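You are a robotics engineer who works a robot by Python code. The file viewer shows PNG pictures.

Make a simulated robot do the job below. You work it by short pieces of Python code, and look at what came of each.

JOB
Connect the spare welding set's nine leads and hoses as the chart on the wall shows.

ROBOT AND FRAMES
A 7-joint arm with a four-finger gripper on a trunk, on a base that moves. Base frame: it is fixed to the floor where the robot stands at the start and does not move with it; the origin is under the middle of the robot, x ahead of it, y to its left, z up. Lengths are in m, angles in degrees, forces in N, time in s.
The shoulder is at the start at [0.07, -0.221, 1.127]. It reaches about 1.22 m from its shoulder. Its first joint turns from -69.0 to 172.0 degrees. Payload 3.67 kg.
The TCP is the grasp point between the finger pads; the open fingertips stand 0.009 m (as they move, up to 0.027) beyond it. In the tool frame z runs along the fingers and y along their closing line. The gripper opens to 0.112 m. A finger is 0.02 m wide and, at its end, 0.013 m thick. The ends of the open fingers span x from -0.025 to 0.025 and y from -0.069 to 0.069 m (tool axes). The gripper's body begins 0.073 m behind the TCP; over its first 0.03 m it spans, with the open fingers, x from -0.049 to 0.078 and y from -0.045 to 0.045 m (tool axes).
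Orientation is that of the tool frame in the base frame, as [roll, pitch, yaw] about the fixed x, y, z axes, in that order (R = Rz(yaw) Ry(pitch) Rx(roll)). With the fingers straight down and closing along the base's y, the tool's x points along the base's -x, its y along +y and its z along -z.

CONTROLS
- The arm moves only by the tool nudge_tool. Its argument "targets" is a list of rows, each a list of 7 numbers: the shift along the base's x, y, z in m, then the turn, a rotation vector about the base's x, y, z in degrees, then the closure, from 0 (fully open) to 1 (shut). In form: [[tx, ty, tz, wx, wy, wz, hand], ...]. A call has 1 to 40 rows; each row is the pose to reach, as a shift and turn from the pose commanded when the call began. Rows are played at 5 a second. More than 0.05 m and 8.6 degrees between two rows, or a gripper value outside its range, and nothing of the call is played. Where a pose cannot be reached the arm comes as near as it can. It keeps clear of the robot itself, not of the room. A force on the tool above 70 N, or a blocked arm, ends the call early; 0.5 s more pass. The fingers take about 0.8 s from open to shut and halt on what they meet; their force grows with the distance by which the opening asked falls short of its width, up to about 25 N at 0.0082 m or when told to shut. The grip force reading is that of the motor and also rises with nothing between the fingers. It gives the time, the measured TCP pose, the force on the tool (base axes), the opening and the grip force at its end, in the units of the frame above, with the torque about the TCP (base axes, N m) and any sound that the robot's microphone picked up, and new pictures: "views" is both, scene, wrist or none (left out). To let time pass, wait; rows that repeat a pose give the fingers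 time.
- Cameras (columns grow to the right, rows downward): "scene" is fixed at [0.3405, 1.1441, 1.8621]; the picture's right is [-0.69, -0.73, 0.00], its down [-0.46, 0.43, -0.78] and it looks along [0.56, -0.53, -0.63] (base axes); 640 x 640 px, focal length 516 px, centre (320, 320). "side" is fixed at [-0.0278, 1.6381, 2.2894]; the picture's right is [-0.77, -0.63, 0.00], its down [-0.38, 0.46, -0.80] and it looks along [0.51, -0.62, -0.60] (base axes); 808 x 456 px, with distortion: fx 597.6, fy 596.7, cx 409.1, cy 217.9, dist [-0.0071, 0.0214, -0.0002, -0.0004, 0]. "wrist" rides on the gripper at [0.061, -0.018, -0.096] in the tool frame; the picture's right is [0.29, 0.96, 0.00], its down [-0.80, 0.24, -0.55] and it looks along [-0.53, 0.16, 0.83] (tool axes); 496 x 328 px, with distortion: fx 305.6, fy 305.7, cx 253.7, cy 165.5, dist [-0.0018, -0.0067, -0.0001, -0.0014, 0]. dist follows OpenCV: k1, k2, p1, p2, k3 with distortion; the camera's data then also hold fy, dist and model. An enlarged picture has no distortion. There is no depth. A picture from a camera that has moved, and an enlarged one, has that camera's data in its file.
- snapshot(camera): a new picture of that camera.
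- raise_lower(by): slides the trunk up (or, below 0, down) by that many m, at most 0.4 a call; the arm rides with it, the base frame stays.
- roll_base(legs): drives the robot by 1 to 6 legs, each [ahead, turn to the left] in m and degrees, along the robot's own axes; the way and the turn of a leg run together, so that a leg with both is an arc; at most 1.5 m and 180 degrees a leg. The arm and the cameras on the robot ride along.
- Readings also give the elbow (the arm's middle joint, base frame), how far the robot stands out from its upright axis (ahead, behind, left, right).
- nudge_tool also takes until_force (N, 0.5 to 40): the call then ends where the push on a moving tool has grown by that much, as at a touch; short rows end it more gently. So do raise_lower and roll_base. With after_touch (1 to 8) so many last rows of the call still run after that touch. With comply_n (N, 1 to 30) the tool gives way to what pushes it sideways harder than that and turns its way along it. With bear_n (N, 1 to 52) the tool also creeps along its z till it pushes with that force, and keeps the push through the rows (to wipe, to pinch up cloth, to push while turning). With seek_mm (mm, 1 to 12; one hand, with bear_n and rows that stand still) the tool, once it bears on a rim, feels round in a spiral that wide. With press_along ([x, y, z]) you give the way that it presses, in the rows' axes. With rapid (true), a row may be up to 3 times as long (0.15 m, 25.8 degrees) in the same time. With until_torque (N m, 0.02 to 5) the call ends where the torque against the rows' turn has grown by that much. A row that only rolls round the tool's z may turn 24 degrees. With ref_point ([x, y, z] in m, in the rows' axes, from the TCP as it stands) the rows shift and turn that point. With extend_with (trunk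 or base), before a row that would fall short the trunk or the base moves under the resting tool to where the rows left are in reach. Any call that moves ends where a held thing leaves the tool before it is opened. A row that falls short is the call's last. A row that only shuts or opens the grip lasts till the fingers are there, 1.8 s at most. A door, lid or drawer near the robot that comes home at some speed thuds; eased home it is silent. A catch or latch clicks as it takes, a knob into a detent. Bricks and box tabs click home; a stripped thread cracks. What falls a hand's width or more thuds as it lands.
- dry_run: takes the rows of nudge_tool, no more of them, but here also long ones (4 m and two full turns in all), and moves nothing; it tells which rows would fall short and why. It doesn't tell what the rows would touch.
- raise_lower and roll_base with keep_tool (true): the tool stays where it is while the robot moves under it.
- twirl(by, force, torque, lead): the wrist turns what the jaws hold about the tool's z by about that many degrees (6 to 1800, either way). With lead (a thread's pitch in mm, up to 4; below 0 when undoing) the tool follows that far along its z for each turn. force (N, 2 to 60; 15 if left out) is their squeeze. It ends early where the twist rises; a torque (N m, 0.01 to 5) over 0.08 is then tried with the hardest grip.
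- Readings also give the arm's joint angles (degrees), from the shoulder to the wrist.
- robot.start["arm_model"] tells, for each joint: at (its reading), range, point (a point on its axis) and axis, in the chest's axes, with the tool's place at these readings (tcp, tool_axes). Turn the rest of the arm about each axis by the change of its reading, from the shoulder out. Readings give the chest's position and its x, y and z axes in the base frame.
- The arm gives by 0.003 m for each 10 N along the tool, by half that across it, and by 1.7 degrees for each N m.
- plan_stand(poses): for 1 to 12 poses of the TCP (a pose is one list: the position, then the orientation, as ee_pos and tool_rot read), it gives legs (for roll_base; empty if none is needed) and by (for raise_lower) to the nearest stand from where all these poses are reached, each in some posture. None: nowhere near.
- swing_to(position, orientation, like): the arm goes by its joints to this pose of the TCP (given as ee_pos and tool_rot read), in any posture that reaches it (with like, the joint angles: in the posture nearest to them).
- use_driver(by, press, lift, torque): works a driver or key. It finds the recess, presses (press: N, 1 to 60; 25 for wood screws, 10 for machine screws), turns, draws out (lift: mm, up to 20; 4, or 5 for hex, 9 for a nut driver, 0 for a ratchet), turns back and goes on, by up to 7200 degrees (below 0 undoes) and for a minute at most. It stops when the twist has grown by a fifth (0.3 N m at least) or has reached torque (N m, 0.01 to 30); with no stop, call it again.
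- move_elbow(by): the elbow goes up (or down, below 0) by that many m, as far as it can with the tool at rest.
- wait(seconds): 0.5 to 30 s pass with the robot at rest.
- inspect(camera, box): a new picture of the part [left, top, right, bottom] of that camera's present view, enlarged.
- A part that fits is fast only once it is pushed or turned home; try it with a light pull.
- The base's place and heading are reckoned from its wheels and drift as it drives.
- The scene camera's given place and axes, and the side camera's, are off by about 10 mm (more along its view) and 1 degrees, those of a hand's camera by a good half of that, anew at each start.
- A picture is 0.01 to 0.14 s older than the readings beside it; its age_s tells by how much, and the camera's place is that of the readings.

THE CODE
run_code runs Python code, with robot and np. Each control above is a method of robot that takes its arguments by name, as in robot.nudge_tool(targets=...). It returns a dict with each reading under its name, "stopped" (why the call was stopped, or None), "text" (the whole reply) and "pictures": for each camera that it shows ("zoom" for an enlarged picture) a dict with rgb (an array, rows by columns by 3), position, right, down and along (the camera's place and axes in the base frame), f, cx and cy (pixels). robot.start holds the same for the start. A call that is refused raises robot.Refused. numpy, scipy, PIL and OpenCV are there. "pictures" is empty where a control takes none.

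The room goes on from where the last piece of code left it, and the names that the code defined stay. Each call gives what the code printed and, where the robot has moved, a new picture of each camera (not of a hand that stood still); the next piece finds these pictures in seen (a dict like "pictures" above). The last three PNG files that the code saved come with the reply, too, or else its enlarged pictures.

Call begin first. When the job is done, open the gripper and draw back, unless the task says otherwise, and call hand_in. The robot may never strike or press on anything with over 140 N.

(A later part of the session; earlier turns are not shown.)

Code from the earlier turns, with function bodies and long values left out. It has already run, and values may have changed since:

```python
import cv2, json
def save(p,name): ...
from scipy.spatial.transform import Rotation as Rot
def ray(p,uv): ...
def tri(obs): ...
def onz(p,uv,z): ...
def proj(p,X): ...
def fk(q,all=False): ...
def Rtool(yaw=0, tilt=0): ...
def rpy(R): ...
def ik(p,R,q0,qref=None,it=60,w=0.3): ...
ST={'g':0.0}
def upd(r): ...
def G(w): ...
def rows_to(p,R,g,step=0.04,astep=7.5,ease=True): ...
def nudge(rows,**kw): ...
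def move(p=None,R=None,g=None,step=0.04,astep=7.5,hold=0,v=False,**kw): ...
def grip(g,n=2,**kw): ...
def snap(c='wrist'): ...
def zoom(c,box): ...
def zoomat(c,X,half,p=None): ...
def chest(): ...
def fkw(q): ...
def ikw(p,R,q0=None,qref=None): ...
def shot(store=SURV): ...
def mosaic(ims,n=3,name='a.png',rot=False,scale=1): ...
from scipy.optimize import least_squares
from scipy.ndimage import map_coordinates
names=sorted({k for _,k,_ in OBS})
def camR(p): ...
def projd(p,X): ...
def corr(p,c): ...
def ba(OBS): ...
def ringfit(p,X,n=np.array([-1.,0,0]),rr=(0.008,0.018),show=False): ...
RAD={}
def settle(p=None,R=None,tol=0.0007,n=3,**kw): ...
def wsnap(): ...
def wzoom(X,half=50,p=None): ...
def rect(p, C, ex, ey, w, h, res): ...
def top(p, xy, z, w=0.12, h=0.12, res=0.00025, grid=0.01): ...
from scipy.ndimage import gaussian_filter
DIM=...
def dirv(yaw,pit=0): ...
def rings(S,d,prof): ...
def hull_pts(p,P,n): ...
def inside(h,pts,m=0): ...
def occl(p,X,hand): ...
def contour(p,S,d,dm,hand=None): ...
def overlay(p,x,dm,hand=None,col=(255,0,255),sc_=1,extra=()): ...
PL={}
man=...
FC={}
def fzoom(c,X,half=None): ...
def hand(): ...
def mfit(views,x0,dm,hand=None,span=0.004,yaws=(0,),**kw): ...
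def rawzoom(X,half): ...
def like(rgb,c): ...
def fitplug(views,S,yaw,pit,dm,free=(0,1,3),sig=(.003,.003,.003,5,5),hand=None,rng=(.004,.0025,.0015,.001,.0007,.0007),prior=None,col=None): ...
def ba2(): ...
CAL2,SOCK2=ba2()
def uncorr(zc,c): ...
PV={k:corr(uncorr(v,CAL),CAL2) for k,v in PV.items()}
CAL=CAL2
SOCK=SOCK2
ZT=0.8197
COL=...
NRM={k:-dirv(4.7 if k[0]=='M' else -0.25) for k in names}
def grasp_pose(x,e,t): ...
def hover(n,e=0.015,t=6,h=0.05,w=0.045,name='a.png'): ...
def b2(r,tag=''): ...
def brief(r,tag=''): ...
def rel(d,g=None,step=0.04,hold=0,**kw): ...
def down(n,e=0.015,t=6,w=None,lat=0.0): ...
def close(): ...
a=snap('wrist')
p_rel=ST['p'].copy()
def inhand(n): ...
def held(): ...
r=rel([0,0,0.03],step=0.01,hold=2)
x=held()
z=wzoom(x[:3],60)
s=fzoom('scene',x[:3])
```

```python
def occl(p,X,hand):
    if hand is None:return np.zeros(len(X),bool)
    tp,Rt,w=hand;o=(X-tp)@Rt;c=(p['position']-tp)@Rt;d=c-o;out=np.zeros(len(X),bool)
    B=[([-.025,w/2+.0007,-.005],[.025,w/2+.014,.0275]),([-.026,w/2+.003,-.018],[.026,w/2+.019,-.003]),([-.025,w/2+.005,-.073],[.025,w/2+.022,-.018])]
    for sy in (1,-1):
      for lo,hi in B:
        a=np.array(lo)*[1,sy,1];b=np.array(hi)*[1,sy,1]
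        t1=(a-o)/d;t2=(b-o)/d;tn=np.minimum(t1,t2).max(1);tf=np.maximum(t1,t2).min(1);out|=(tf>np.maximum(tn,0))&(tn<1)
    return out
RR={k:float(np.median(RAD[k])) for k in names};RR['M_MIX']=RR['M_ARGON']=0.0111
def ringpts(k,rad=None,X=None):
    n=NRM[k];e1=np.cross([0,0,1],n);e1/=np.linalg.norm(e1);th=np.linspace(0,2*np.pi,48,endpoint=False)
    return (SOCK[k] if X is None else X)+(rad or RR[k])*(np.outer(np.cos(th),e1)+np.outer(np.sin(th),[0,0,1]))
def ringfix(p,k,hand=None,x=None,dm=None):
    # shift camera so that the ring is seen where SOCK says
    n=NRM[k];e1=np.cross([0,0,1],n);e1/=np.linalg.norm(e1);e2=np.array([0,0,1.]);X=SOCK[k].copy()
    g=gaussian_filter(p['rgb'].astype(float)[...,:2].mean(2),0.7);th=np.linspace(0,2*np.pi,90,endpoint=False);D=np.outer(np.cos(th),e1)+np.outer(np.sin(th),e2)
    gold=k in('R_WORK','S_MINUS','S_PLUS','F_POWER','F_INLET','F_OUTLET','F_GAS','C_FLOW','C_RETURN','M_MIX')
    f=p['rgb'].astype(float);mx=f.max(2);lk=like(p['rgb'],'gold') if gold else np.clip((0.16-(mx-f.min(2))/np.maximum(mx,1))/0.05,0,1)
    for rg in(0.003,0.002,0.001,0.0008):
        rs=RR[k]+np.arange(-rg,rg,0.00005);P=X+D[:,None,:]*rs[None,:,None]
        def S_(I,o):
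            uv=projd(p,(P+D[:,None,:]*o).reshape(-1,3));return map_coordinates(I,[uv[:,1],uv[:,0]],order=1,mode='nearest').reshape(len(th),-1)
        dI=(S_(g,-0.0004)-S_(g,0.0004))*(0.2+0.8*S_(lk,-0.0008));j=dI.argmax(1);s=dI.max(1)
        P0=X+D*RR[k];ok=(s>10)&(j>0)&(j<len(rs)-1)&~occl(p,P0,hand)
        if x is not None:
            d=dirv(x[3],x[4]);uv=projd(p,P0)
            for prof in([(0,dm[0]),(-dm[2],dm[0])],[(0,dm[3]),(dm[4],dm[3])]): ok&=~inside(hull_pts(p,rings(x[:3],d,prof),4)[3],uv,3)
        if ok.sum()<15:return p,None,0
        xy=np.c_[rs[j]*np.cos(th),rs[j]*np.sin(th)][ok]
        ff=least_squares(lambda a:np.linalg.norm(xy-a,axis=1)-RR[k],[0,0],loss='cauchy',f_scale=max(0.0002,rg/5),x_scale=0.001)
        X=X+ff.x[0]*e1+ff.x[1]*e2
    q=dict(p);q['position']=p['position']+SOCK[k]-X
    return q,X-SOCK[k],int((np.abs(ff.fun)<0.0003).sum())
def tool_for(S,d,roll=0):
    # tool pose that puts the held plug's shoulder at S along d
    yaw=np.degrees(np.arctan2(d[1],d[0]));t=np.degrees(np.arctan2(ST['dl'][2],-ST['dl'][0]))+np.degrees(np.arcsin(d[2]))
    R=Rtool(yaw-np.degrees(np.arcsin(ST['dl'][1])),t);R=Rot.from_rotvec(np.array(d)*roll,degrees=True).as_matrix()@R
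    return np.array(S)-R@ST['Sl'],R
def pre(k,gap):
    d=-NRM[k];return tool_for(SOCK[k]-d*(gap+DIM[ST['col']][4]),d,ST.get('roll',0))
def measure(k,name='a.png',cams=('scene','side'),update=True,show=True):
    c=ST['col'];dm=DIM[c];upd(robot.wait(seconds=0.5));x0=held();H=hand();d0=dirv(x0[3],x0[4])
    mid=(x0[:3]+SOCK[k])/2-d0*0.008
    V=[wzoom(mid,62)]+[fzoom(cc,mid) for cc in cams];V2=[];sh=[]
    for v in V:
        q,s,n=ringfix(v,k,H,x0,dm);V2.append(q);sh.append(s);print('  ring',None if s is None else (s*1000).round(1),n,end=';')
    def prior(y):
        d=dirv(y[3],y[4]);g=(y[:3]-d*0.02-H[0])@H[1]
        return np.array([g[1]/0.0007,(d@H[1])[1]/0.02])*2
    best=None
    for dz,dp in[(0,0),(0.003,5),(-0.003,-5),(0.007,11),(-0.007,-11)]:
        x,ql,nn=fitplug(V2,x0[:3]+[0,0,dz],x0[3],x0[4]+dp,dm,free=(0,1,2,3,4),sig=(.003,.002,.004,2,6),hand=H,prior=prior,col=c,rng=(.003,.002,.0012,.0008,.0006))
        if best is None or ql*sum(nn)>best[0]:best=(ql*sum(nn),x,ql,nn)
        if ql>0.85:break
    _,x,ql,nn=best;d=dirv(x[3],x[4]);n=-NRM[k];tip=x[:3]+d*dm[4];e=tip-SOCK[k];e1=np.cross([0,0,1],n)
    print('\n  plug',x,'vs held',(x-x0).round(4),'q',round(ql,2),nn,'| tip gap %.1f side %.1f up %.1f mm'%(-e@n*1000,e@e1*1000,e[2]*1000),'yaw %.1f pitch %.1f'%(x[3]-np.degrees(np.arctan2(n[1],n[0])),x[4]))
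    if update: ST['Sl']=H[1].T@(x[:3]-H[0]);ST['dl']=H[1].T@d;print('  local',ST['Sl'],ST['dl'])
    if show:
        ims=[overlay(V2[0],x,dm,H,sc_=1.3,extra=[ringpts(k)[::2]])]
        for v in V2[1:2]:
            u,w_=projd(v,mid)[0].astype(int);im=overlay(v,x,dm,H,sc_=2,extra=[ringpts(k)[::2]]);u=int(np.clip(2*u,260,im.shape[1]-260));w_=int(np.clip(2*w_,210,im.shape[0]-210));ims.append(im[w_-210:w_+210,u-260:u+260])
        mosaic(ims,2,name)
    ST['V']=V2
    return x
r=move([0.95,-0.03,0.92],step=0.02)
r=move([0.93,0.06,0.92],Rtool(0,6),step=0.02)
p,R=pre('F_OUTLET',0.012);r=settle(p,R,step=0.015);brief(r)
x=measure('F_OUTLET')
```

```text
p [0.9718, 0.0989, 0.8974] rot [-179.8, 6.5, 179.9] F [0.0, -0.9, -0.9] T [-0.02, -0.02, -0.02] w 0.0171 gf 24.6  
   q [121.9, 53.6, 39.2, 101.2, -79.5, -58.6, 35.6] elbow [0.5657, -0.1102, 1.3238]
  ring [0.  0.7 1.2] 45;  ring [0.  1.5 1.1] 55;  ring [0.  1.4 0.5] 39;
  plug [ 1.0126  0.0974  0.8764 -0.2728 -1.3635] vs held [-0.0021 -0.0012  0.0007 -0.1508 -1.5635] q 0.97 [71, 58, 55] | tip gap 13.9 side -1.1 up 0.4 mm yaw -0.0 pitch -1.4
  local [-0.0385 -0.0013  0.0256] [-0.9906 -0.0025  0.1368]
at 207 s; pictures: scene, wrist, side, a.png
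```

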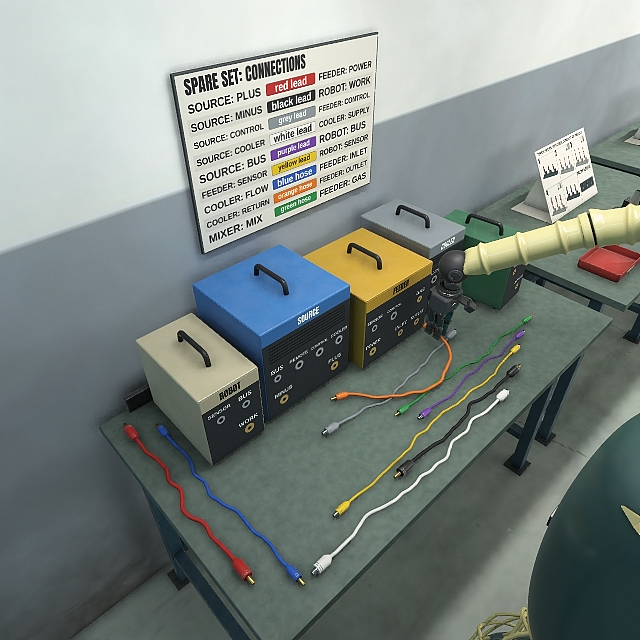

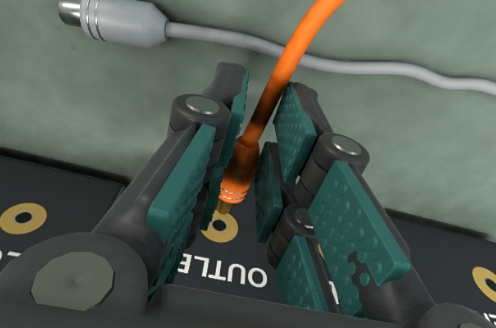

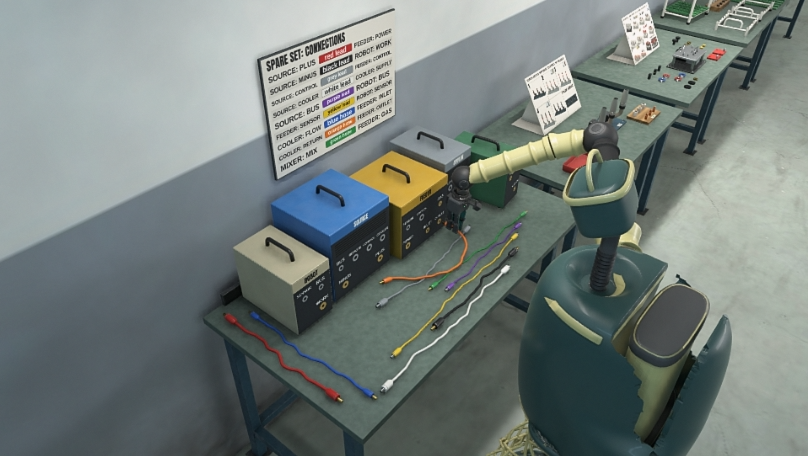

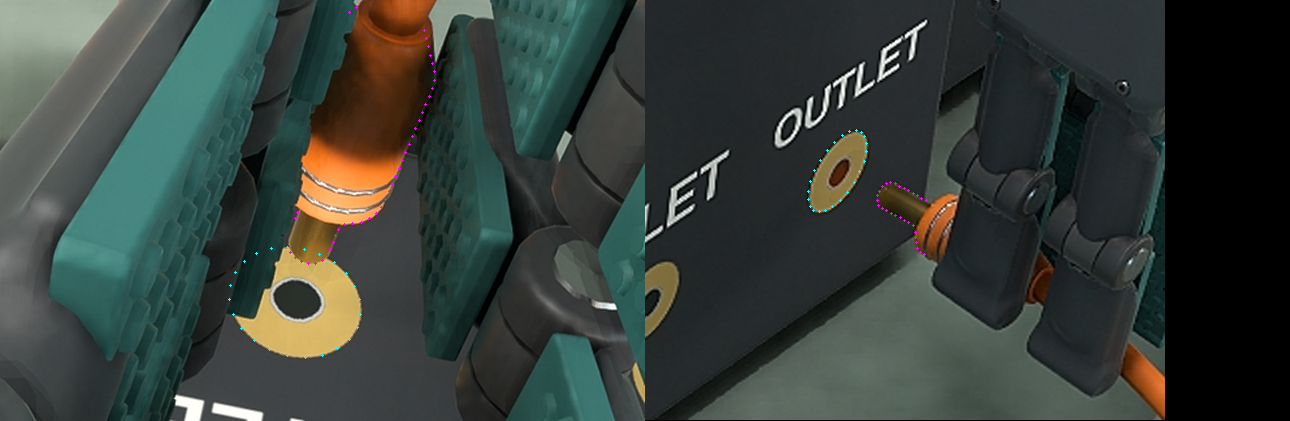

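```python
p,R=pre('F_OUTLET',0.004);r=settle(p,R,step=0.003,tol=0.0005);b2(r)
x=measure('F_OUTLET',cams=('scene','side'))
def state(k):
    x=held();n=-NRM[k];e1=np.cross([0,0,1],n);e=x[:3]-SOCK[k];return 'shoulder gap %.1f side %.1f up %.1f'%(-e@n*1000,e@e1*1000,e[2]*1000)
p,R=pre('F_OUTLET',0.003);r=settle(p,R,step=0.003,tol=0.0005);b2(r,state('F_OUTLET'))
d=-NRM['F_OUTLET']
for i in range(4):
    r=rel(d*0.004,step=0.001,until_force=6,hold=1);b2(r,state('F_OUTLET'))
    if r['stopped']:break
x=measure('F_OUTLET',name='b.png',update=False)
```

```text
p [0.9808, 0.0986, 0.8967] rot [-179.9, 7.8, -179.7] F [-0.8, 0.3, -1.1] T [0.03, -0.04, -0.01] w 0.0171 gf 24.4  
  ring [ 0.   0.4 -0.8] 41;  ring [0.  0.9 0.3] 48;  ring [0.  0.8 0.4] 31;
  plug [ 1.0229  0.0979  0.8768 -0.2061  0.7104] vs held [ 0.0005  0.0004  0.0002 -0.347   0.7743] q 0.96 [78, 62, 59] | tip gap 3.6 side -0.6 up 1.4 mm yaw 0.0 pitch 0.7
  local [-0.039  -0.0009  0.0254] [-0.9923 -0.0086  0.1234]
shoulder gap 19.6 side -1.5 up 1.1 p [0.9811, 0.0978, 0.8971] rot [-180.0, 7.1, -179.9] F [-0.2, -0.8, -0.5] T [0.01, -0.01, -0.02] w 0.0171 gf 25.3  
shoulder gap 15.6 side -1.2 up 0.6 p [0.9851, 0.0981, 0.8966] rot [-180.0, 7.1, -179.9] F [-0.3, 1.0, -0.3] T [0.0, 0.02, -0.06] w 0.0171 gf 24.8  
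shoulder gap 15.8 side -1.7 up 0.5 p [0.9849, 0.0976, 0.8966] rot [-179.9, 7.0, -179.9] F [-0.5, -1.2, -1.3] T [-0.01, 0.0, -0.04] w 0.0171 gf 24.4 STOP:stopped in row 3: the force on the tool changed by as much as was aske 
  ring [0.  1.3 1.1] 45;  ring [0.  0.9 0.3] 48;  ring [0.  0.4 0.1] 35;
  plug [1.0271 0.0961 0.8759 0.5185 0.0818] vs held [ 0.0005 -0.0006 -0.0004  0.5122  0.2722] q 0.96 [63, 60, 55] | tip gap -0.6 side -2.1 up 0.3 mm yaw 0.8 pitch 0.1
at 216 s; pictures: scene, wrist, side, a.png, b.png
```

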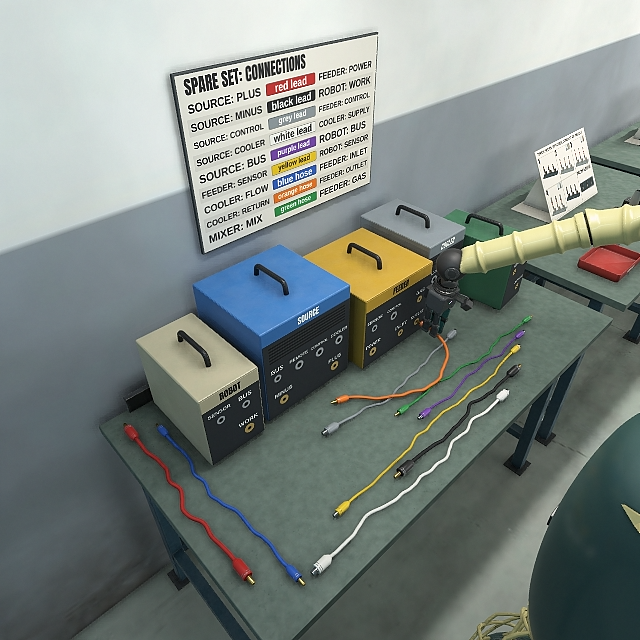

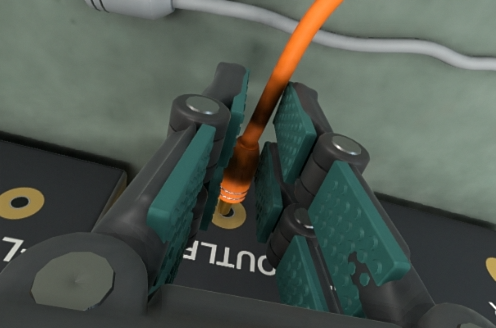

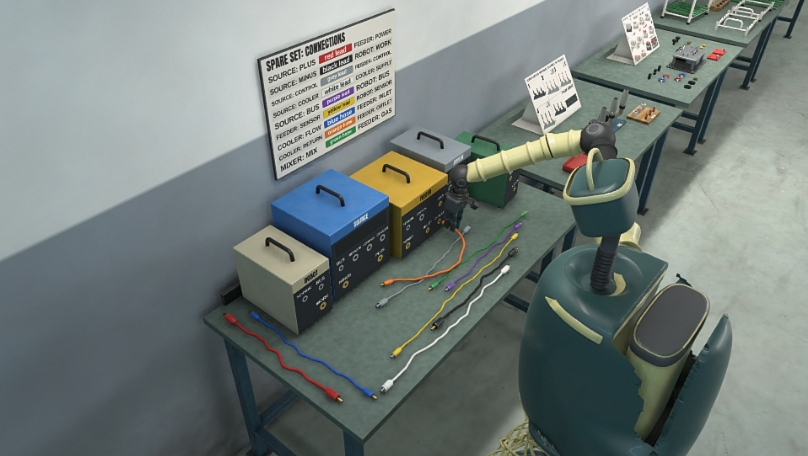

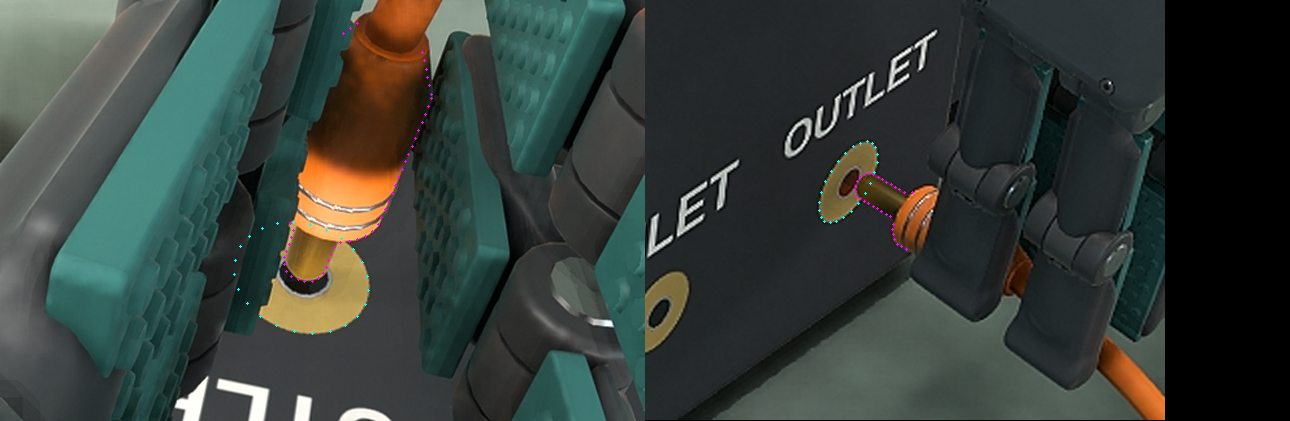

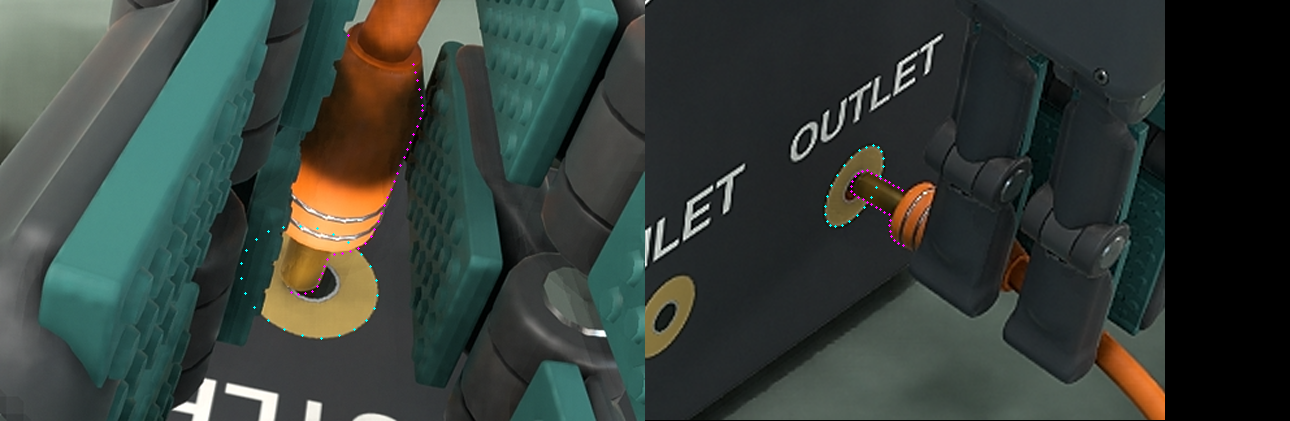

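```python
r=rel([-0.005,0,0],step=0.002,hold=2);b2(r,state('F_OUTLET'))
for dd in [(0,.002,0),(0,.001,0),(0,.001,0),(0,-.001,0),(0,-.001,0),(0,-.001,0),(0,.0005,0),(0,.0005,0),(0,0,.001),(0,0,.001),(0,0,-.001),(0,0,-.001),(0,0,0),(0,0,0)]:
    p0=ST['p'].copy();r=rel(dd,hold=2);p1=ST['p'].copy();upd(robot.wait(seconds=0.5));print(np.array(dd)*1000,(p1-p0)*1000,(ST['p']-p0)*1000,ST['r']['tool_rot'],ST['q'],ST['r']['chest position'])
print(state('F_OUTLET'))
```

```text
shoulder gap 19.9 side -1.5 up 0.6 p [0.9808, 0.0975, 0.8967] rot [180.0, 7.0, -179.5] F [0.2, 0.04, -0.3] T [0.0, -0.03, 0.0] w 0.0171 gf 24.6  
[0. 2. 0.] [-1.1  0.4  0.1] [-1.   0.3  0. ] [180.0, 7.0, -179.4] [120.9  53.4  40.1 100.3 -79.6 -58.   34.7] [0.2275, 0.5308, 1.1758]
[0. 1. 0.] [ 1.8  2.4 -1. ] [ 1.8  2.4 -1. ] [180.0, 7.0, -179.4] [120.8  53.3  40.1 100.2 -79.6 -57.9  34.7] [0.2275, 0.5308, 1.1758]
[0. 1. 0.] [0.1 2.5 0.1] [0.2 2.5 0. ] [180.0, 7.0, -179.4] [120.8  53.1  40.1 100.2 -79.6 -57.8  34.9] [0.2275, 0.5308, 1.1758]
[ 0. -1.  0.] [-1.8 -2.4  1. ] [-1.8 -2.3  1.1] [180.0, 7.0, -179.4] [120.9  53.2  40.  100.2 -79.6 -57.8  34.8] [0.2275, 0.5308, 1.1758]
[ 0. -1.  0.] [ 1.7 -0.8 -0.5] [ 1.6 -0.8 -0.5] [180.0, 7.0, -179.4] [120.9  53.2  40.  100.2 -79.5 -57.9  34.7] [0.2275, 0.5308, 1.1758]
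[ 0. -1.  0.] [-1.5 -0.7  1. ] [-1.5 -0.7  1. ] [180.0, 7.0, -179.5] [121.   53.4  39.9 100.3 -79.6 -57.9  34.7] [0.2275, 0.5308, 1.1758]
[0.  0.5 0. ] [0. 0. 0.] [0. 0. 0.] [180.0, 7.0, -179.5] [121.   53.4  39.9 100.3 -79.6 -57.9  34.7] [0.2275, 0.5308, 1.1758]
[0.  0.5 0. ] [ 0.7  0.9 -0.7] [ 0.7  1.  -0.8] [180.0, 7.0, -179.4] [120.9  53.2  39.9 100.2 -79.5 -57.8  34.7] [0.2275, 0.5308, 1.1758]
[0. 0. 1.] [-0.5  0.   0.3] [-0.5  0.   0.3] [180.0, 7.0, -179.5] [121.   53.2  39.9 100.2 -79.5 -57.8  34.7] [0.2275, 0.5308, 1.1758]
[0. 0. 1.] [-0.1  0.   2. ] [ 0.  -0.1  2. ] [180.0, 7.0, -179.5] [121.2  53.3  39.9 100.3 -79.4 -58.   34.7] [0.2275, 0.5308, 1.1758]
[ 0.  0. -1.] [ 0.4 -0.5 -1.3] [ 0.4 -0.5 -1.2] [180.0, 7.0, -179.4] [121.1  53.3  39.8 100.3 -79.5 -57.8  34.7] [0.2275, 0.5308, 1.1758]
[ 0.  0. -1.] [ 0.1 -0.5  0.3] [ 0.  -0.5  0.4] [180.0, 7.0, -179.4] [121.   53.3  39.8 100.3 -79.5 -57.8  34.7] [0.2275, 0.5308, 1.1758]
[0 0 0] [0. 0. 0.] [0. 0. 0.] [180.0, 7.0, -179.4] [121.   53.3  39.8 100.3 -79.5 -57.8  34.7] [0.2275, 0.5308, 1.1758]
[0 0 0] [0. 0. 0.] [0. 0. 0.] [180.0, 7.0, -179.4] [121.   53.3  39.8 100.3 -79.5 -57.8  34.7] [0.2275, 0.5308, 1.1758]
shoulder gap 20.0 side -0.1 up 1.9
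at 234 s; pictures: scene, wrist, side
```

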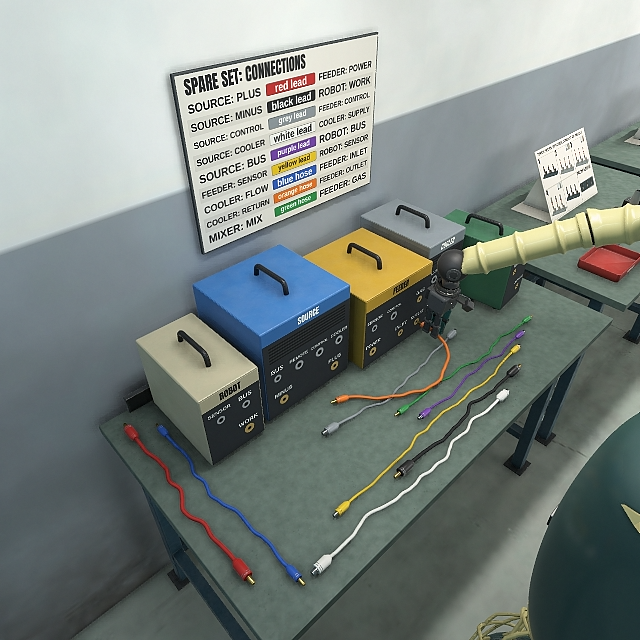

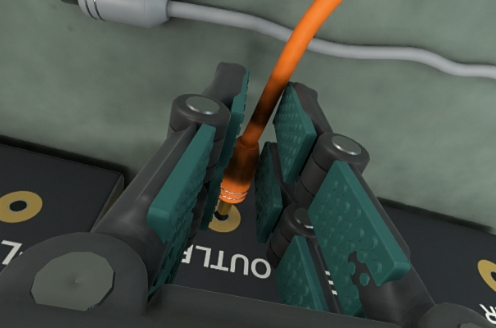

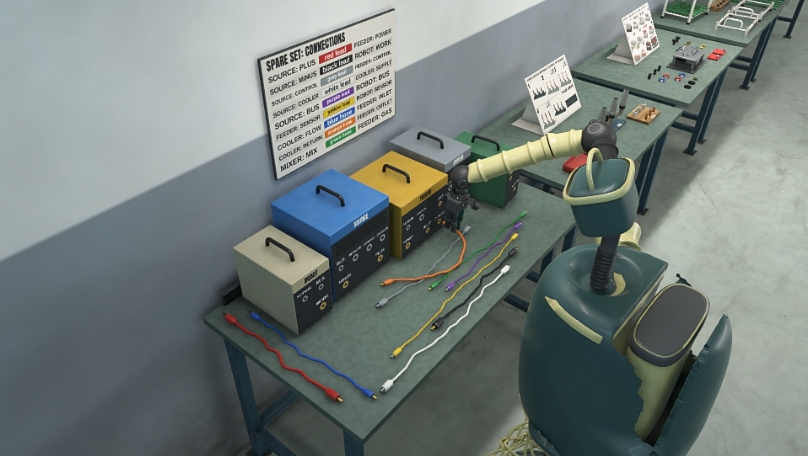

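```python
def tiperr(k):
    x=held();n=-NRM[k];tip=x[:3]+dirv(x[3],x[4])*DIM[ST['col']][4];e=tip-SOCK[k];gap=-e@n
    return gap,e+gap*n
def creep(k,N=30,verbose=True):
    n=-NRM[k];log=[]
    for i in range(N):
        gap,lat=tiperr(k);L=np.linalg.norm(lat)
        if gap<-0.003:break
        if gap>0.003: fw=min(0.003,gap-0.002)
        elif gap>0.0003: fw=0.0012 if L<0.0008 else (0.0 if gap<0.002 else 0.0005)
        else: fw=0.0015
        c=-0.6*lat if gap>-0.001 else 0*lat
        r=rel(n*fw+c,step=0.0015,until_force=5,hold=1);gap,lat=tiperr(k)
        log.append('%.1f(%.1f,%.1f)F%.0f%s'%(gap*1000,lat[1]*1000,lat[2]*1000,np.array(r['force'])@n,'S' if r['stopped'] else ''))
        if r['stopped']:break
    if verbose:print(' '.join(log))
    return r
r=creep('F_OUTLET');b2(r,state('F_OUTLET'))
x=measure('F_OUTLET',update=False)
```

```text
0.8(0.0,-0.2)F-0 1.8(-0.7,-0.5)F-1 0.5(-0.7,-1.7)F0 -0.4(0.7,-0.1)F-0 -1.3(0.9,0.8)F-0 -2.6(0.2,1.0)F-2 -2.7(0.8,-0.7)F-2 -5.8(1.2,0.9)F-2
shoulder gap 10.2 side 1.2 up 1.0 p [0.9906, 0.1004, 0.8972] rot [-179.8, 6.8, -179.7] F [-1.9, -2.8, -2.5] T [-0.07, 0.21, -0.09] w 0.0171 gf 24.7  
  ring [-0.  -0.2 -0.2] 25;  ring [0.  1.3 0.8] 41;  ring [0.  0.3 0.1] 29;
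  plug [1.0314 0.0983 0.8756 1.1402 0.1916] vs held [-0.001  -0.0014 -0.0009  1.3462  0.4811] q 0.97 [53, 47, 42] | tip gap -4.8 side 0.3 up 0.0 mm yaw 1.4 pitch 0.2
at 240 s; pictures: scene, wrist, side, a.png
```

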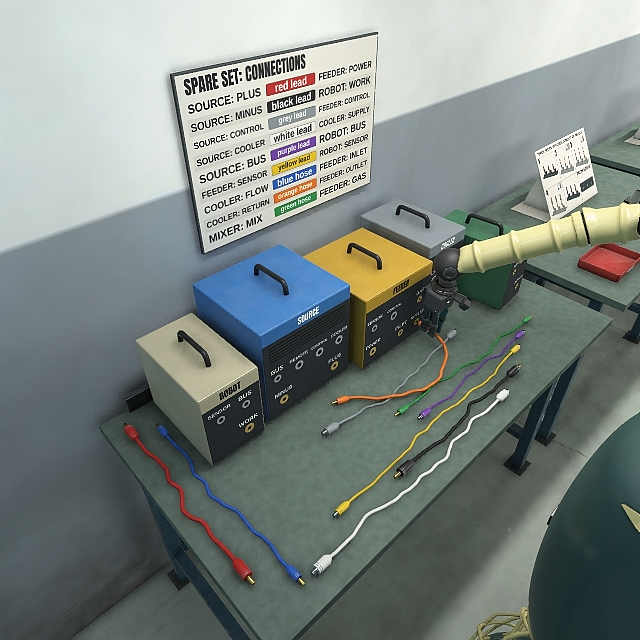

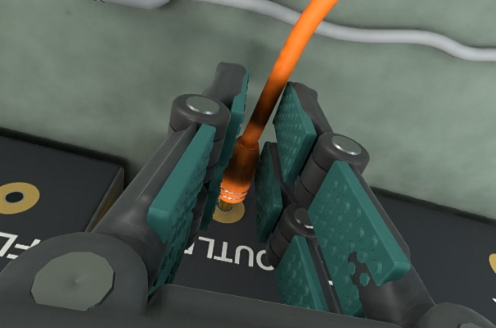

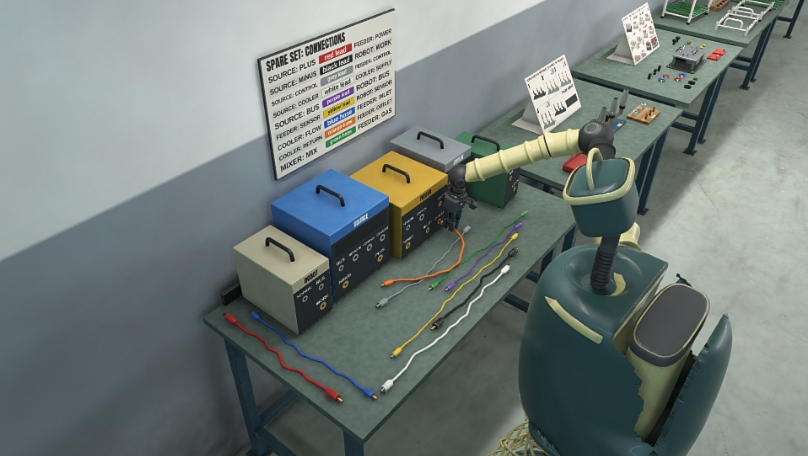

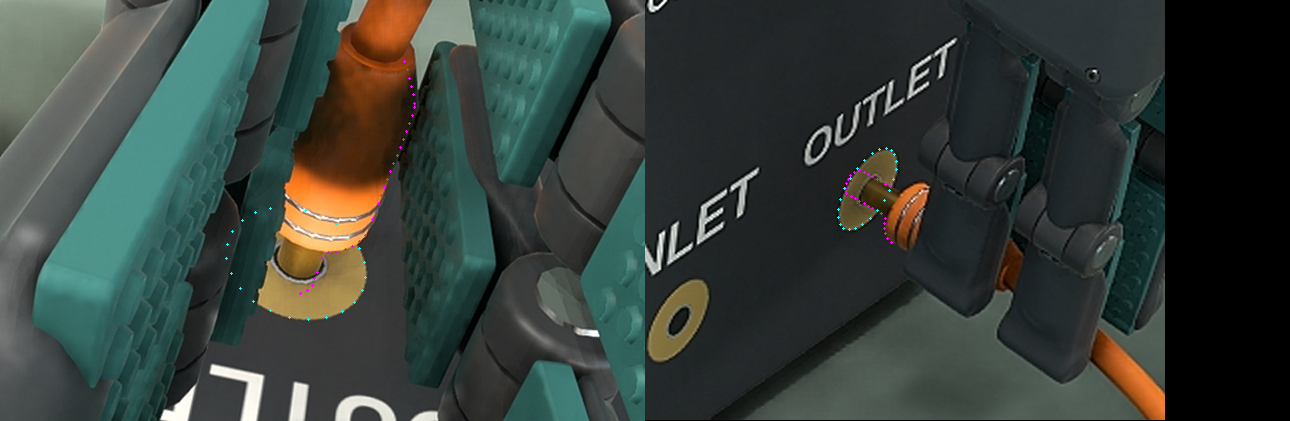

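```python
def extra(r): return {k:v for k,v in r.items() if k not in robot.start and not k.startswith(('joints allow','stopped in','mean force'))}
def push(k,fmax=18,N=16,step=0.002):
    n=-NRM[k];log=[]
    r=upd(robot.wait(seconds=0.5))
    for i in range(N):
        F=np.array(r.get('mean force',r['force']))+[0,0,0.4];fa=-F@n;Fl=F+fa*n
        if fa>fmax:break
        c=Fl*0.00012*(np.linalg.norm(Fl)>1.5)
        st=min(step,max(0.0007,(fmax+2-fa)*0.00022))
        r=rel(n*st+c,step=0.001,hold=2)
        x=held();e=x[:3]-SOCK[k];F=r.get('mean force',r['force'])
        log.append('%.1f(%.1f,%.1f)F(%.0f,%.0f,%.0f)%s'%(-e@n*1000,e[1]*1000,e[2]*1000,*F,extra(r) or ''))
        if r['stopped'] or -e@n<-0.004:break
    print(' '.join(log));return r
r=push('F_OUTLET',fmax=15);print(r['text'])
x=measure('F_OUTLET',update=False)
```

```text
10.4(-0.6,-0.5)F(-5,-2,-1) 7.8(0.9,-0.4)F(-4,-2,-1) 6.5(-0.2,-0.4)F(-5,-1,-0) 5.3(-0.4,-0.0)F(-9,-1,-1) 4.0(0.4,1.1)F(-13,-1,-1) 4.0(0.3,1.1)F(-12,-1,-1) 3.5(0.5,1.2)F(-14,-3,-1) 2.0(0.1,0.7)F(-13,-2,-1) 1.5(0.1,0.7)F(-12,-1,-1) -0.8(-0.8,0.0)F(-12,-0,-2){'heard': 'snap'} -1.0(-0.9,0.2)F(-15,-0,-2) -1.0(-0.8,0.2)F(-18,1,-1)
time: 252.2
ee_pos: [1.0019, 0.098, 0.8967]
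tool_rot: [-180.0, 6.4, -179.4]
force: [-17.3, 1.4, -0.7]
mean force: [-17.54, 1.33, -0.99]
torque: [0.03, 0.39, -0.03]
grip_width: 0.0171
gripper_force: 24.8
joint angles: [118.9, 51.2, 41.2, 96.3, -77.2, -58.5, 32.3]
elbow: [0.5866, -0.0987, 1.3185]
joints allow a turn about the tool's z of: [240.0, -200.0]
trunk travel left (down, up): [-0.623, 0.217]
robot x, y, heading: [0.2325, 0.5321, -2.1]
stands out: [0.831, 0.28, 0.3, 0.71]
chest position: [0.228, 0.5302, 1.1765]
chest axes: [[0.9991, -0.0419, 0.0009], [0.0419, 0.9991, 0.0006], [-0.0009, -0.0006, 1.0]]
  ring [0.  1.3 1.1] 29;  ring [0.  1.1 0.8] 21;  ring [0.  0.7 0.6] 16;
  plug [ 1.0429  0.0979  0.8758 -0.9451  0.0835] vs held [-0.0006  0.0004 -0.     -1.0514  0.7739] q 0.89 [57, 24, 23] | tip gap -16.3 side -0.6 up 0.2 mm yaw -0.7 pitch 0.1
at 253 s; pictures: scene, wrist, side, a.png
```

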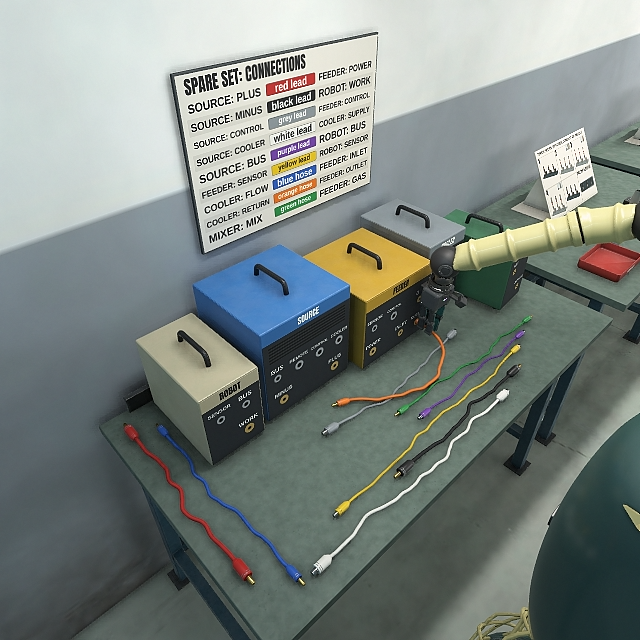

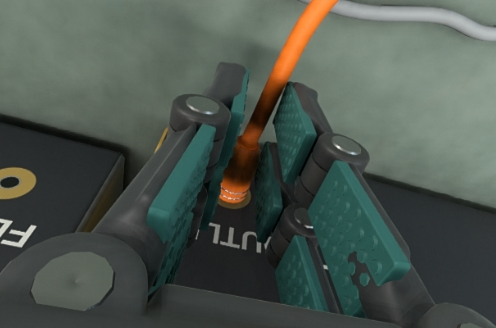

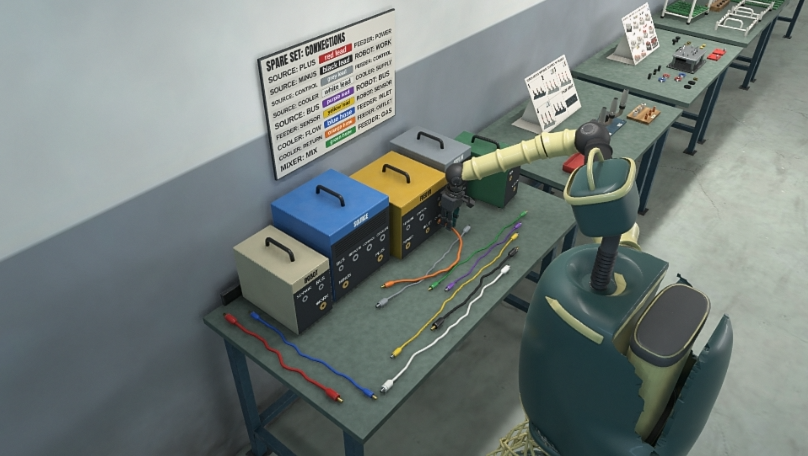

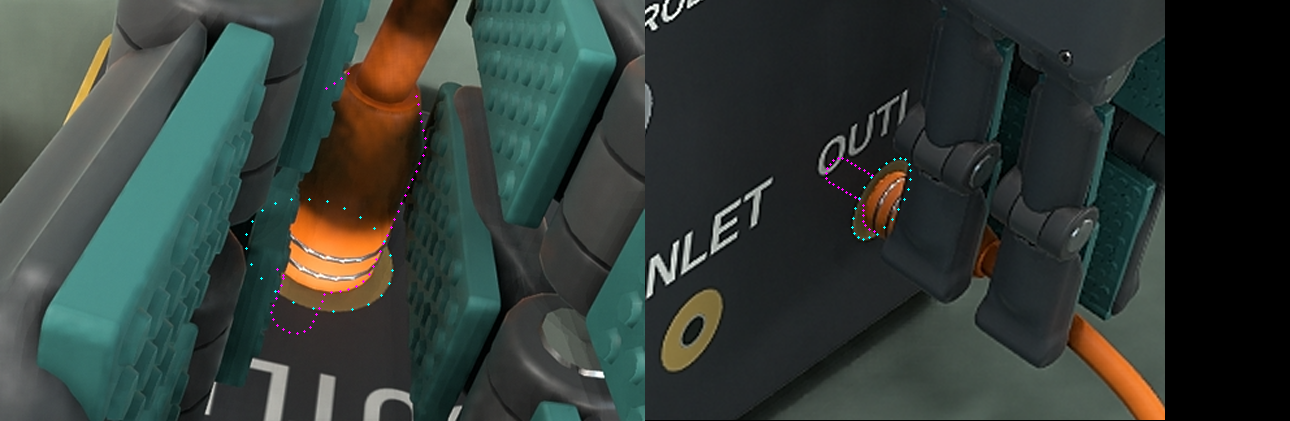

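```python
def pulltest(k,f=4):
    n=-NRM[k];log=[];r=ST['r']
    for i in range(10):
        F=np.array(r.get('mean force',r['force']));fa=F@n
        if fa>f:break
        r=rel(-n*min(0.002,max(0.0006,(f+1-fa)*0.00018)),step=0.001,hold=2);e=held()[:3]-SOCK[k]
        log.append('%.1f F%.0f%s'%(-e@n*1000,np.array(r['mean force'])@n,extra(r) or ''))
        if -e@n>0.004:break
    print('pull',' | '.join(log));ok=np.array(r['mean force'])@n>f
    r=rel(n*0.0008,hold=1);return ok
def release(k,up=0.07,wx=0.013):
    n=-NRM[k];r=grip(G(2*DIM[ST['col']][0]+wx),3)
    r=rel(-n*0.004+[0,0,0.004],step=0.004);r=rel(-n*0.02+[0,0,up],step=0.015,until_force=8);b2(r,'released')
print(pulltest('F_OUTLET'));release('F_OUTLET')
r=move([0.92,0.15,1.03],Rtool(0,0),0);r=move([0.93,0.42,0.97],Rtool(0,0),0,hold=2)
def find(c,xy,half=110,name='a.png',w=0.2):
    z=wzoom([*xy,ZT+0.01],half);ST['z']=z;save(top(z,xy,ZT+DIM[c][0],w,w*0.75,w/640),name);return z
z=find('orange',(0.99,0.46))
s=fzoom('scene',SOCK['F_OUTLET']+[-0.04,0,0]);save(s,'b.png')
```

```text
pull -1.0 F-16 | -1.0 F-11 | -0.9 F-3 | -1.0 F4
True
released p [0.976, 0.1003, 0.9704] rot [-180.0, 7.4, -179.5] F [0.2, -0.1, -0.2] T [0.01, 0.0, 0.0] w 0.03 gf 0.1
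at 266 s; pictures: scene, wrist, side, a.png, b.png
```

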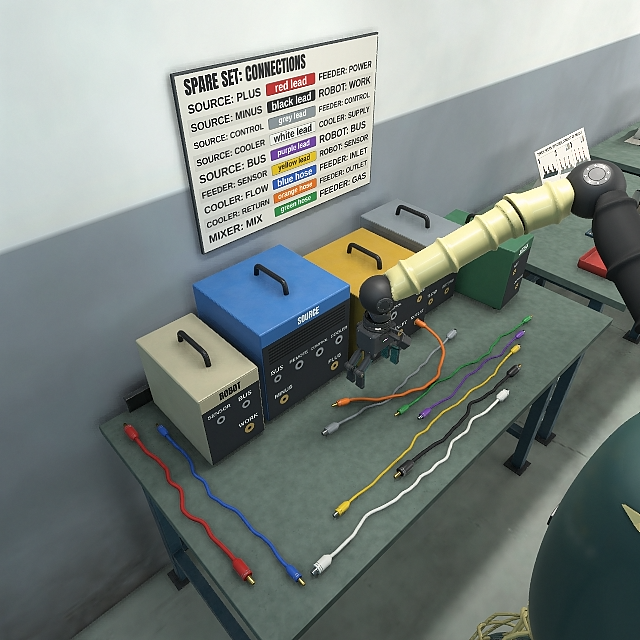

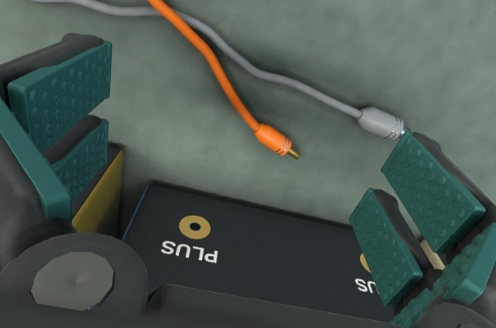

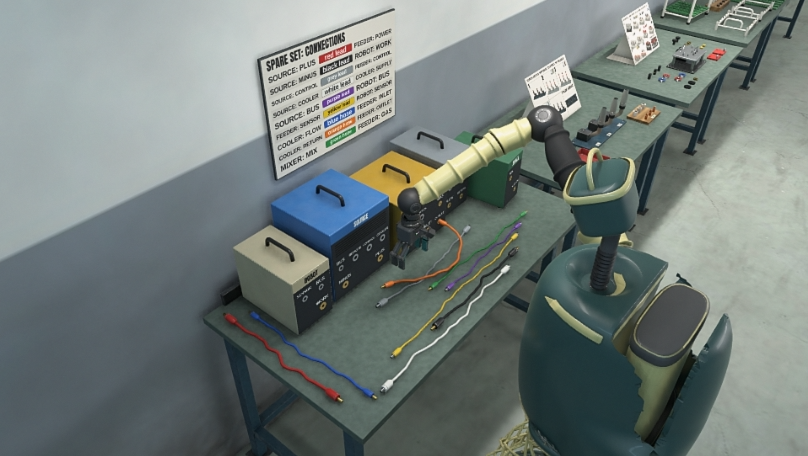

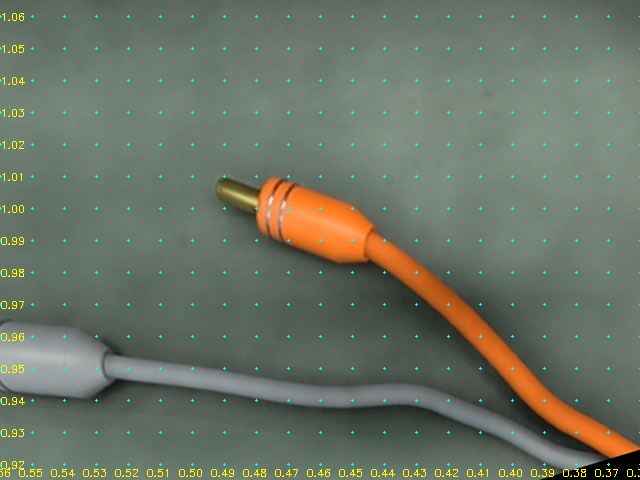

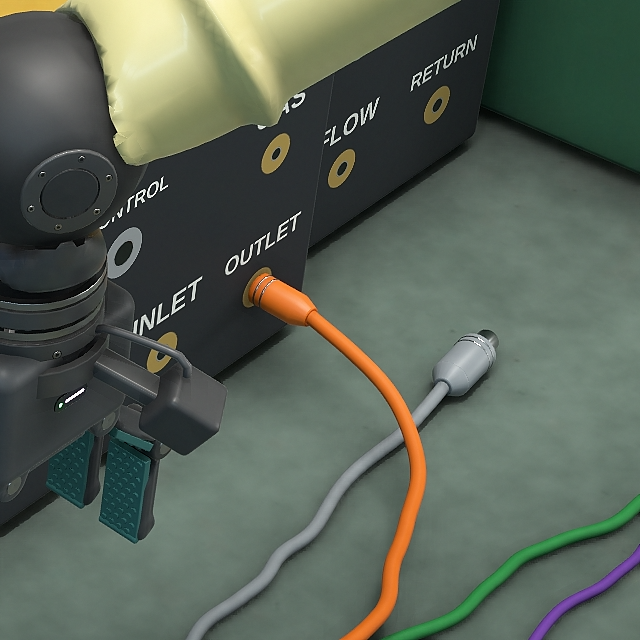

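```python
PL['orL']=np.array([1.002,0.478,0.8284,70,0]);x,ql,nn=mfit([ST['z']],PL['orL'],DIM['orange'],col='orange');print(x,ql,nn);PL['orL']=x
s=fzoom('scene',x[:3]);print(fitplug([ST['z'],s],x[:3],x[3],0,DIM['orange'],free=(0,1,2,3,4),col='orange'))
pg,Rg=grasp_pose(x,0.015,6);pi_,Ri=pre('C_RETURN',0)
for j3 in (20,35,50,65,80):
    for nm,p,R,j7 in[('pick',pg,Rg,160),('mid',[0.72,0.15,1.05],Rtool(190,6),40),('ins',pi_,Ri,-160)]:
        qr=np.array([115,40,j3,95,105,65,j7]);q,e,P=ikw(p,R,qr,qr);print(j3,nm,q.round(0),round(e,4),P[3].round(2))
```

```text
[ 1.0007  0.4761  0.8284 69.376   0.    ] 0.9683544303797469 [158]
(array([ 1.0002,  0.4759,  0.8302, 68.7957, -0.6617]), 0.954129003904832, [156, 149])
20 pick [113.  24.  45.  99. 111.  48. 167.] 0.0 [0.74 0.1  1.34]
20 mid [156.  65.  27. 130. 112.  81.  36.] 0.0 [ 0.4  -0.16  1.38]
20 ins [ 121.   56.   33.   80.  113.   57. -171.] 0.0055 [ 0.55 -0.12  1.31]
35 pick [111.  26.  49.  99. 107.  51. 169.] 0.0 [0.74 0.08 1.32]
35 mid [145.  71.  41. 130. 108.  88.  39.] 0.0 [ 0.4  -0.18  1.31]
35 ins [ 119.   58.   38.   80.  109.   60. -171.] 0.0 [ 0.54 -0.13  1.29]
50 pick [107.  29.  54.  99. 103.  55. 170.] 0.0 [0.74 0.07 1.3 ]
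50 mid [135.  74.  53. 130. 107.  92.  40.] 0.0 [ 0.41 -0.19  1.28]
50 ins [ 114.   61.   46.   80.  105.   63. -170.] 0.0 [ 0.53 -0.14  1.27]
65 pick [104.  31.  59.  99. 100.  59. 171.] 0.0005 [0.73 0.05 1.27]
65 mid [126.  75.  63. 130. 106.  95.  41.] 0.0 [ 0.41 -0.19  1.26]
65 ins [ 109.   63.   55.   80.  101.   67. -169.] 0.0 [ 0.53 -0.15  1.24]
80 pick [100.  33.  65.  99.  96.  63. 171.] 0.0039 [0.73 0.04 1.24]
80 mid [118.  76.  72. 130. 105.  98.  41.] 0.0 [ 0.41 -0.19  1.24]
80 ins [ 103.   64.   64.   80.   97.   70. -168.] 0.0 [ 0.52 -0.16  1.22]
at 266 s; pictures: 484_zoom.png
```

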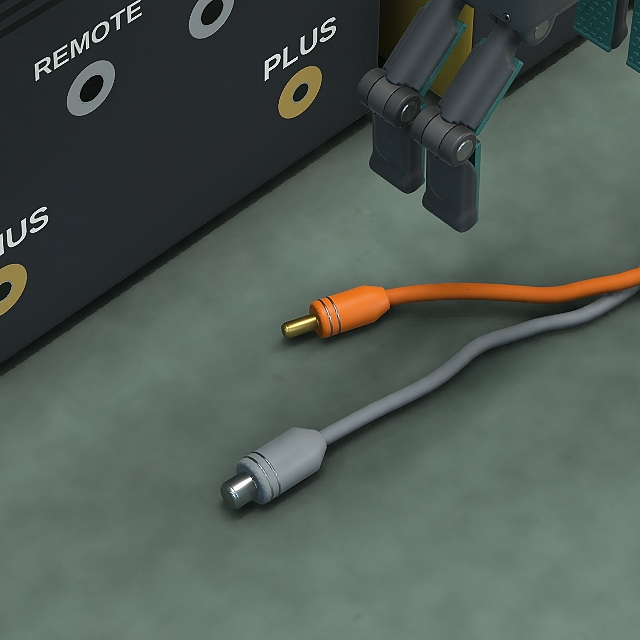

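```python
def path(wps,step=0.02,astep=6,uf=8,v=False):
    # waypoints: (pos, R)
    for p,R in wps:
        r=move(p,R,step=step,astep=astep,until_force=uf)
        if v:brief(r)
        if r['stopped']:return r
    return r
x=PL['orL'];d=dirv(x[3]);pg=x[:3]-d*0.028;pg[2]=0.8475;Rg=Rtool(x[3]+6-180,0)
r=move([0.93,0.43,0.98],Rtool(-50,0),G(0.04));r=move([0.96,0.44,0.95],Rg);brief(r)
r=settle(pg+[0,0,0.035],Rg,g=G(0.036));brief(r)
r=move(pg+[0,0,0.005],Rg,step=0.004,until_force=3,hold=1);b2(r)
if not r['stopped']:
    r=rel([0,0,-0.003],step=0.001,until_force=2.5);b2(r)
    r=close()
```

```text
p [0.9612, 0.4386, 0.9491] rot [-179.6, 0.2, 75.2] F [-0.2, -0.7, -0.1] T [-0.01, 0.02, 0.0] w 0.0401 gf 0.0  
   q [128.5, 15.7, 35.0, 102.1, -50.9, -49.2, 154.6] elbow [0.7002, 0.17, 1.4701]
 p [0.9907, 0.4496, 0.8824] rot [-179.5, 0.0, 75.1] F [0.2, -0.4, 0.4] T [-0.01, 0.02, -0.01] w 0.0362 gf 0.0  
   q [121.9, 12.9, 34.1, 96.6, -52.1, -46.5, 154.0] elbow [0.7326, 0.1932, 1.4219]
 p [0.9886, 0.4486, 0.853] rot [179.9, 0.1, 75.5] F [1.2, -0.4, -0.4] T [-0.03, 0.0, 0.04] w 0.0362 gf 0.1  
 p [0.9912, 0.4489, 0.8501] rot [179.9, 0.1, 75.5] F [-0.5, 0.1, 0.4] T [-0.01, 0.0, 0.01] w 0.0362 gf 0.0  
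closed p [0.9914, 0.4486, 0.8496] rot [179.9, 0.1, 75.4] F [0.13, 0.37, 0.17] T [0.01, 0.01, -0.05] w 0.0168 gf 25.0
at 277 s; pictures: scene, wrist, side
```

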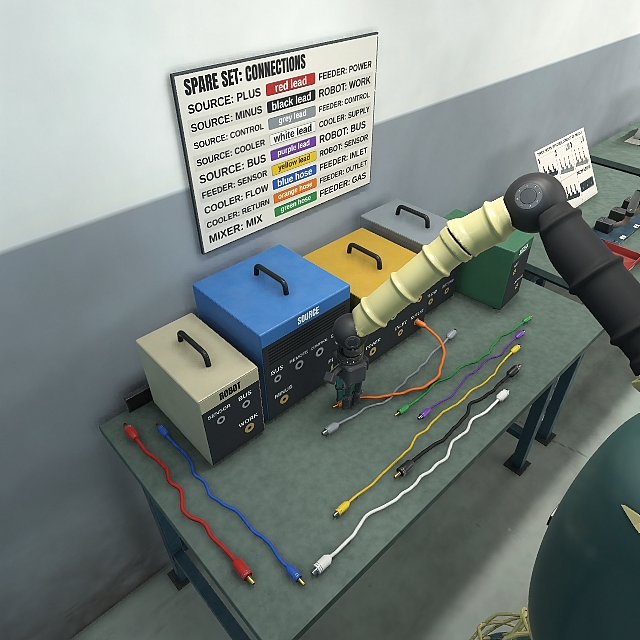

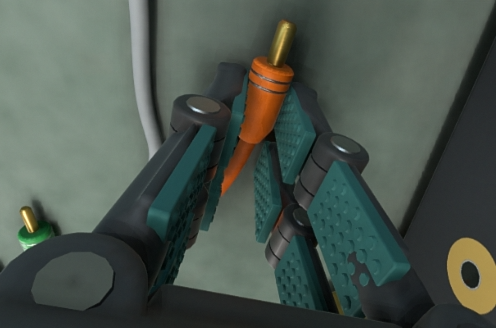

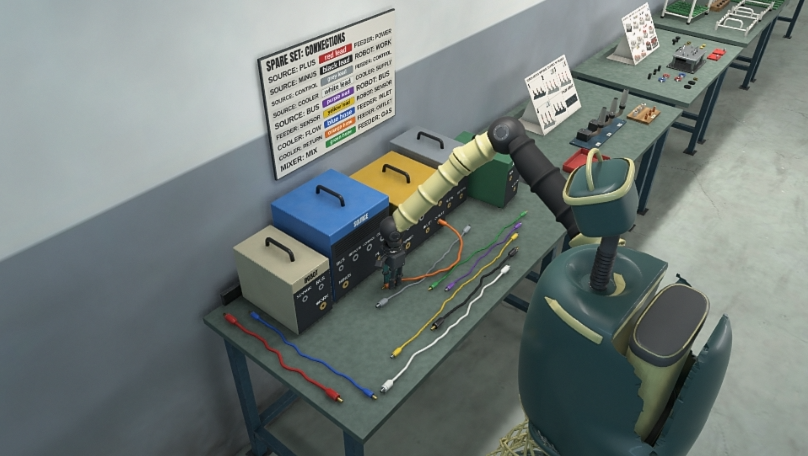

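```python
W=[((0.98,0.445,0.90),78),((0.91,0.42,0.97),95),((0.79,0.34,1.04),130),((0.70,0.2,1.07),165),((0.69,0.05,1.07),200)]
r=path([(p,Rtool(f-180,0)) for p,f in W],v=True)
```

```text
p [0.977, 0.4447, 0.8983] rot [179.8, -0.4, 78.3] F [-0.4, -0.2, 0.1] T [0.0, 0.04, -0.02] w 0.0164 gf 24.5  
   q [124.1, 14.0, 34.1, 99.5, -53.0, -45.9, 152.3] elbow [0.721, 0.1857, 1.4365]
 p [0.9094, 0.4217, 0.9727] rot [180.0, 0.0, 94.8] F [-0.1, 0.1, -0.4] T [-0.01, 0.01, -0.01] w 0.0164 gf 25.4  
   q [132.5, 20.9, 36.5, 110.6, -55.7, -50.0, 140.2] elbow [0.6626, 0.1289, 1.4864]
 p [0.7906, 0.3377, 1.0406] rot [-179.8, 0.1, 130.2] F [-1.1, 0.7, 0.0] T [0.01, 0.02, 0.01] w 0.0164 gf 24.6  
   q [143.2, 38.0, 37.4, 127.4, -62.6, -58.7, 109.9] elbow [0.5531, -0.0029, 1.4976]
 p [0.7023, 0.2021, 1.0696] rot [-179.9, 0.2, 164.8] F [-0.5, -0.5, -0.1] T [-0.02, 0.07, -0.07] w 0.0164 gf 24.7  
   q [156.4, 64.1, 31.5, 136.4, -69.7, -76.7, 69.1] elbow [0.3978, -0.1565, 1.387]
 p [0.6886, 0.0484, 1.0713] rot [179.6, -0.1, -160.2] F [-0.7, -0.3, -0.3] T [-0.03, 0.03, 0.03] w 0.0164 gf 24.6  
   q [153.4, 90.5, 42.2, 129.9, -79.8, -102.2, 18.5] elbow [0.299, -0.2134, 1.1831]
at 305 s; pictures: scene, wrist, side
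```

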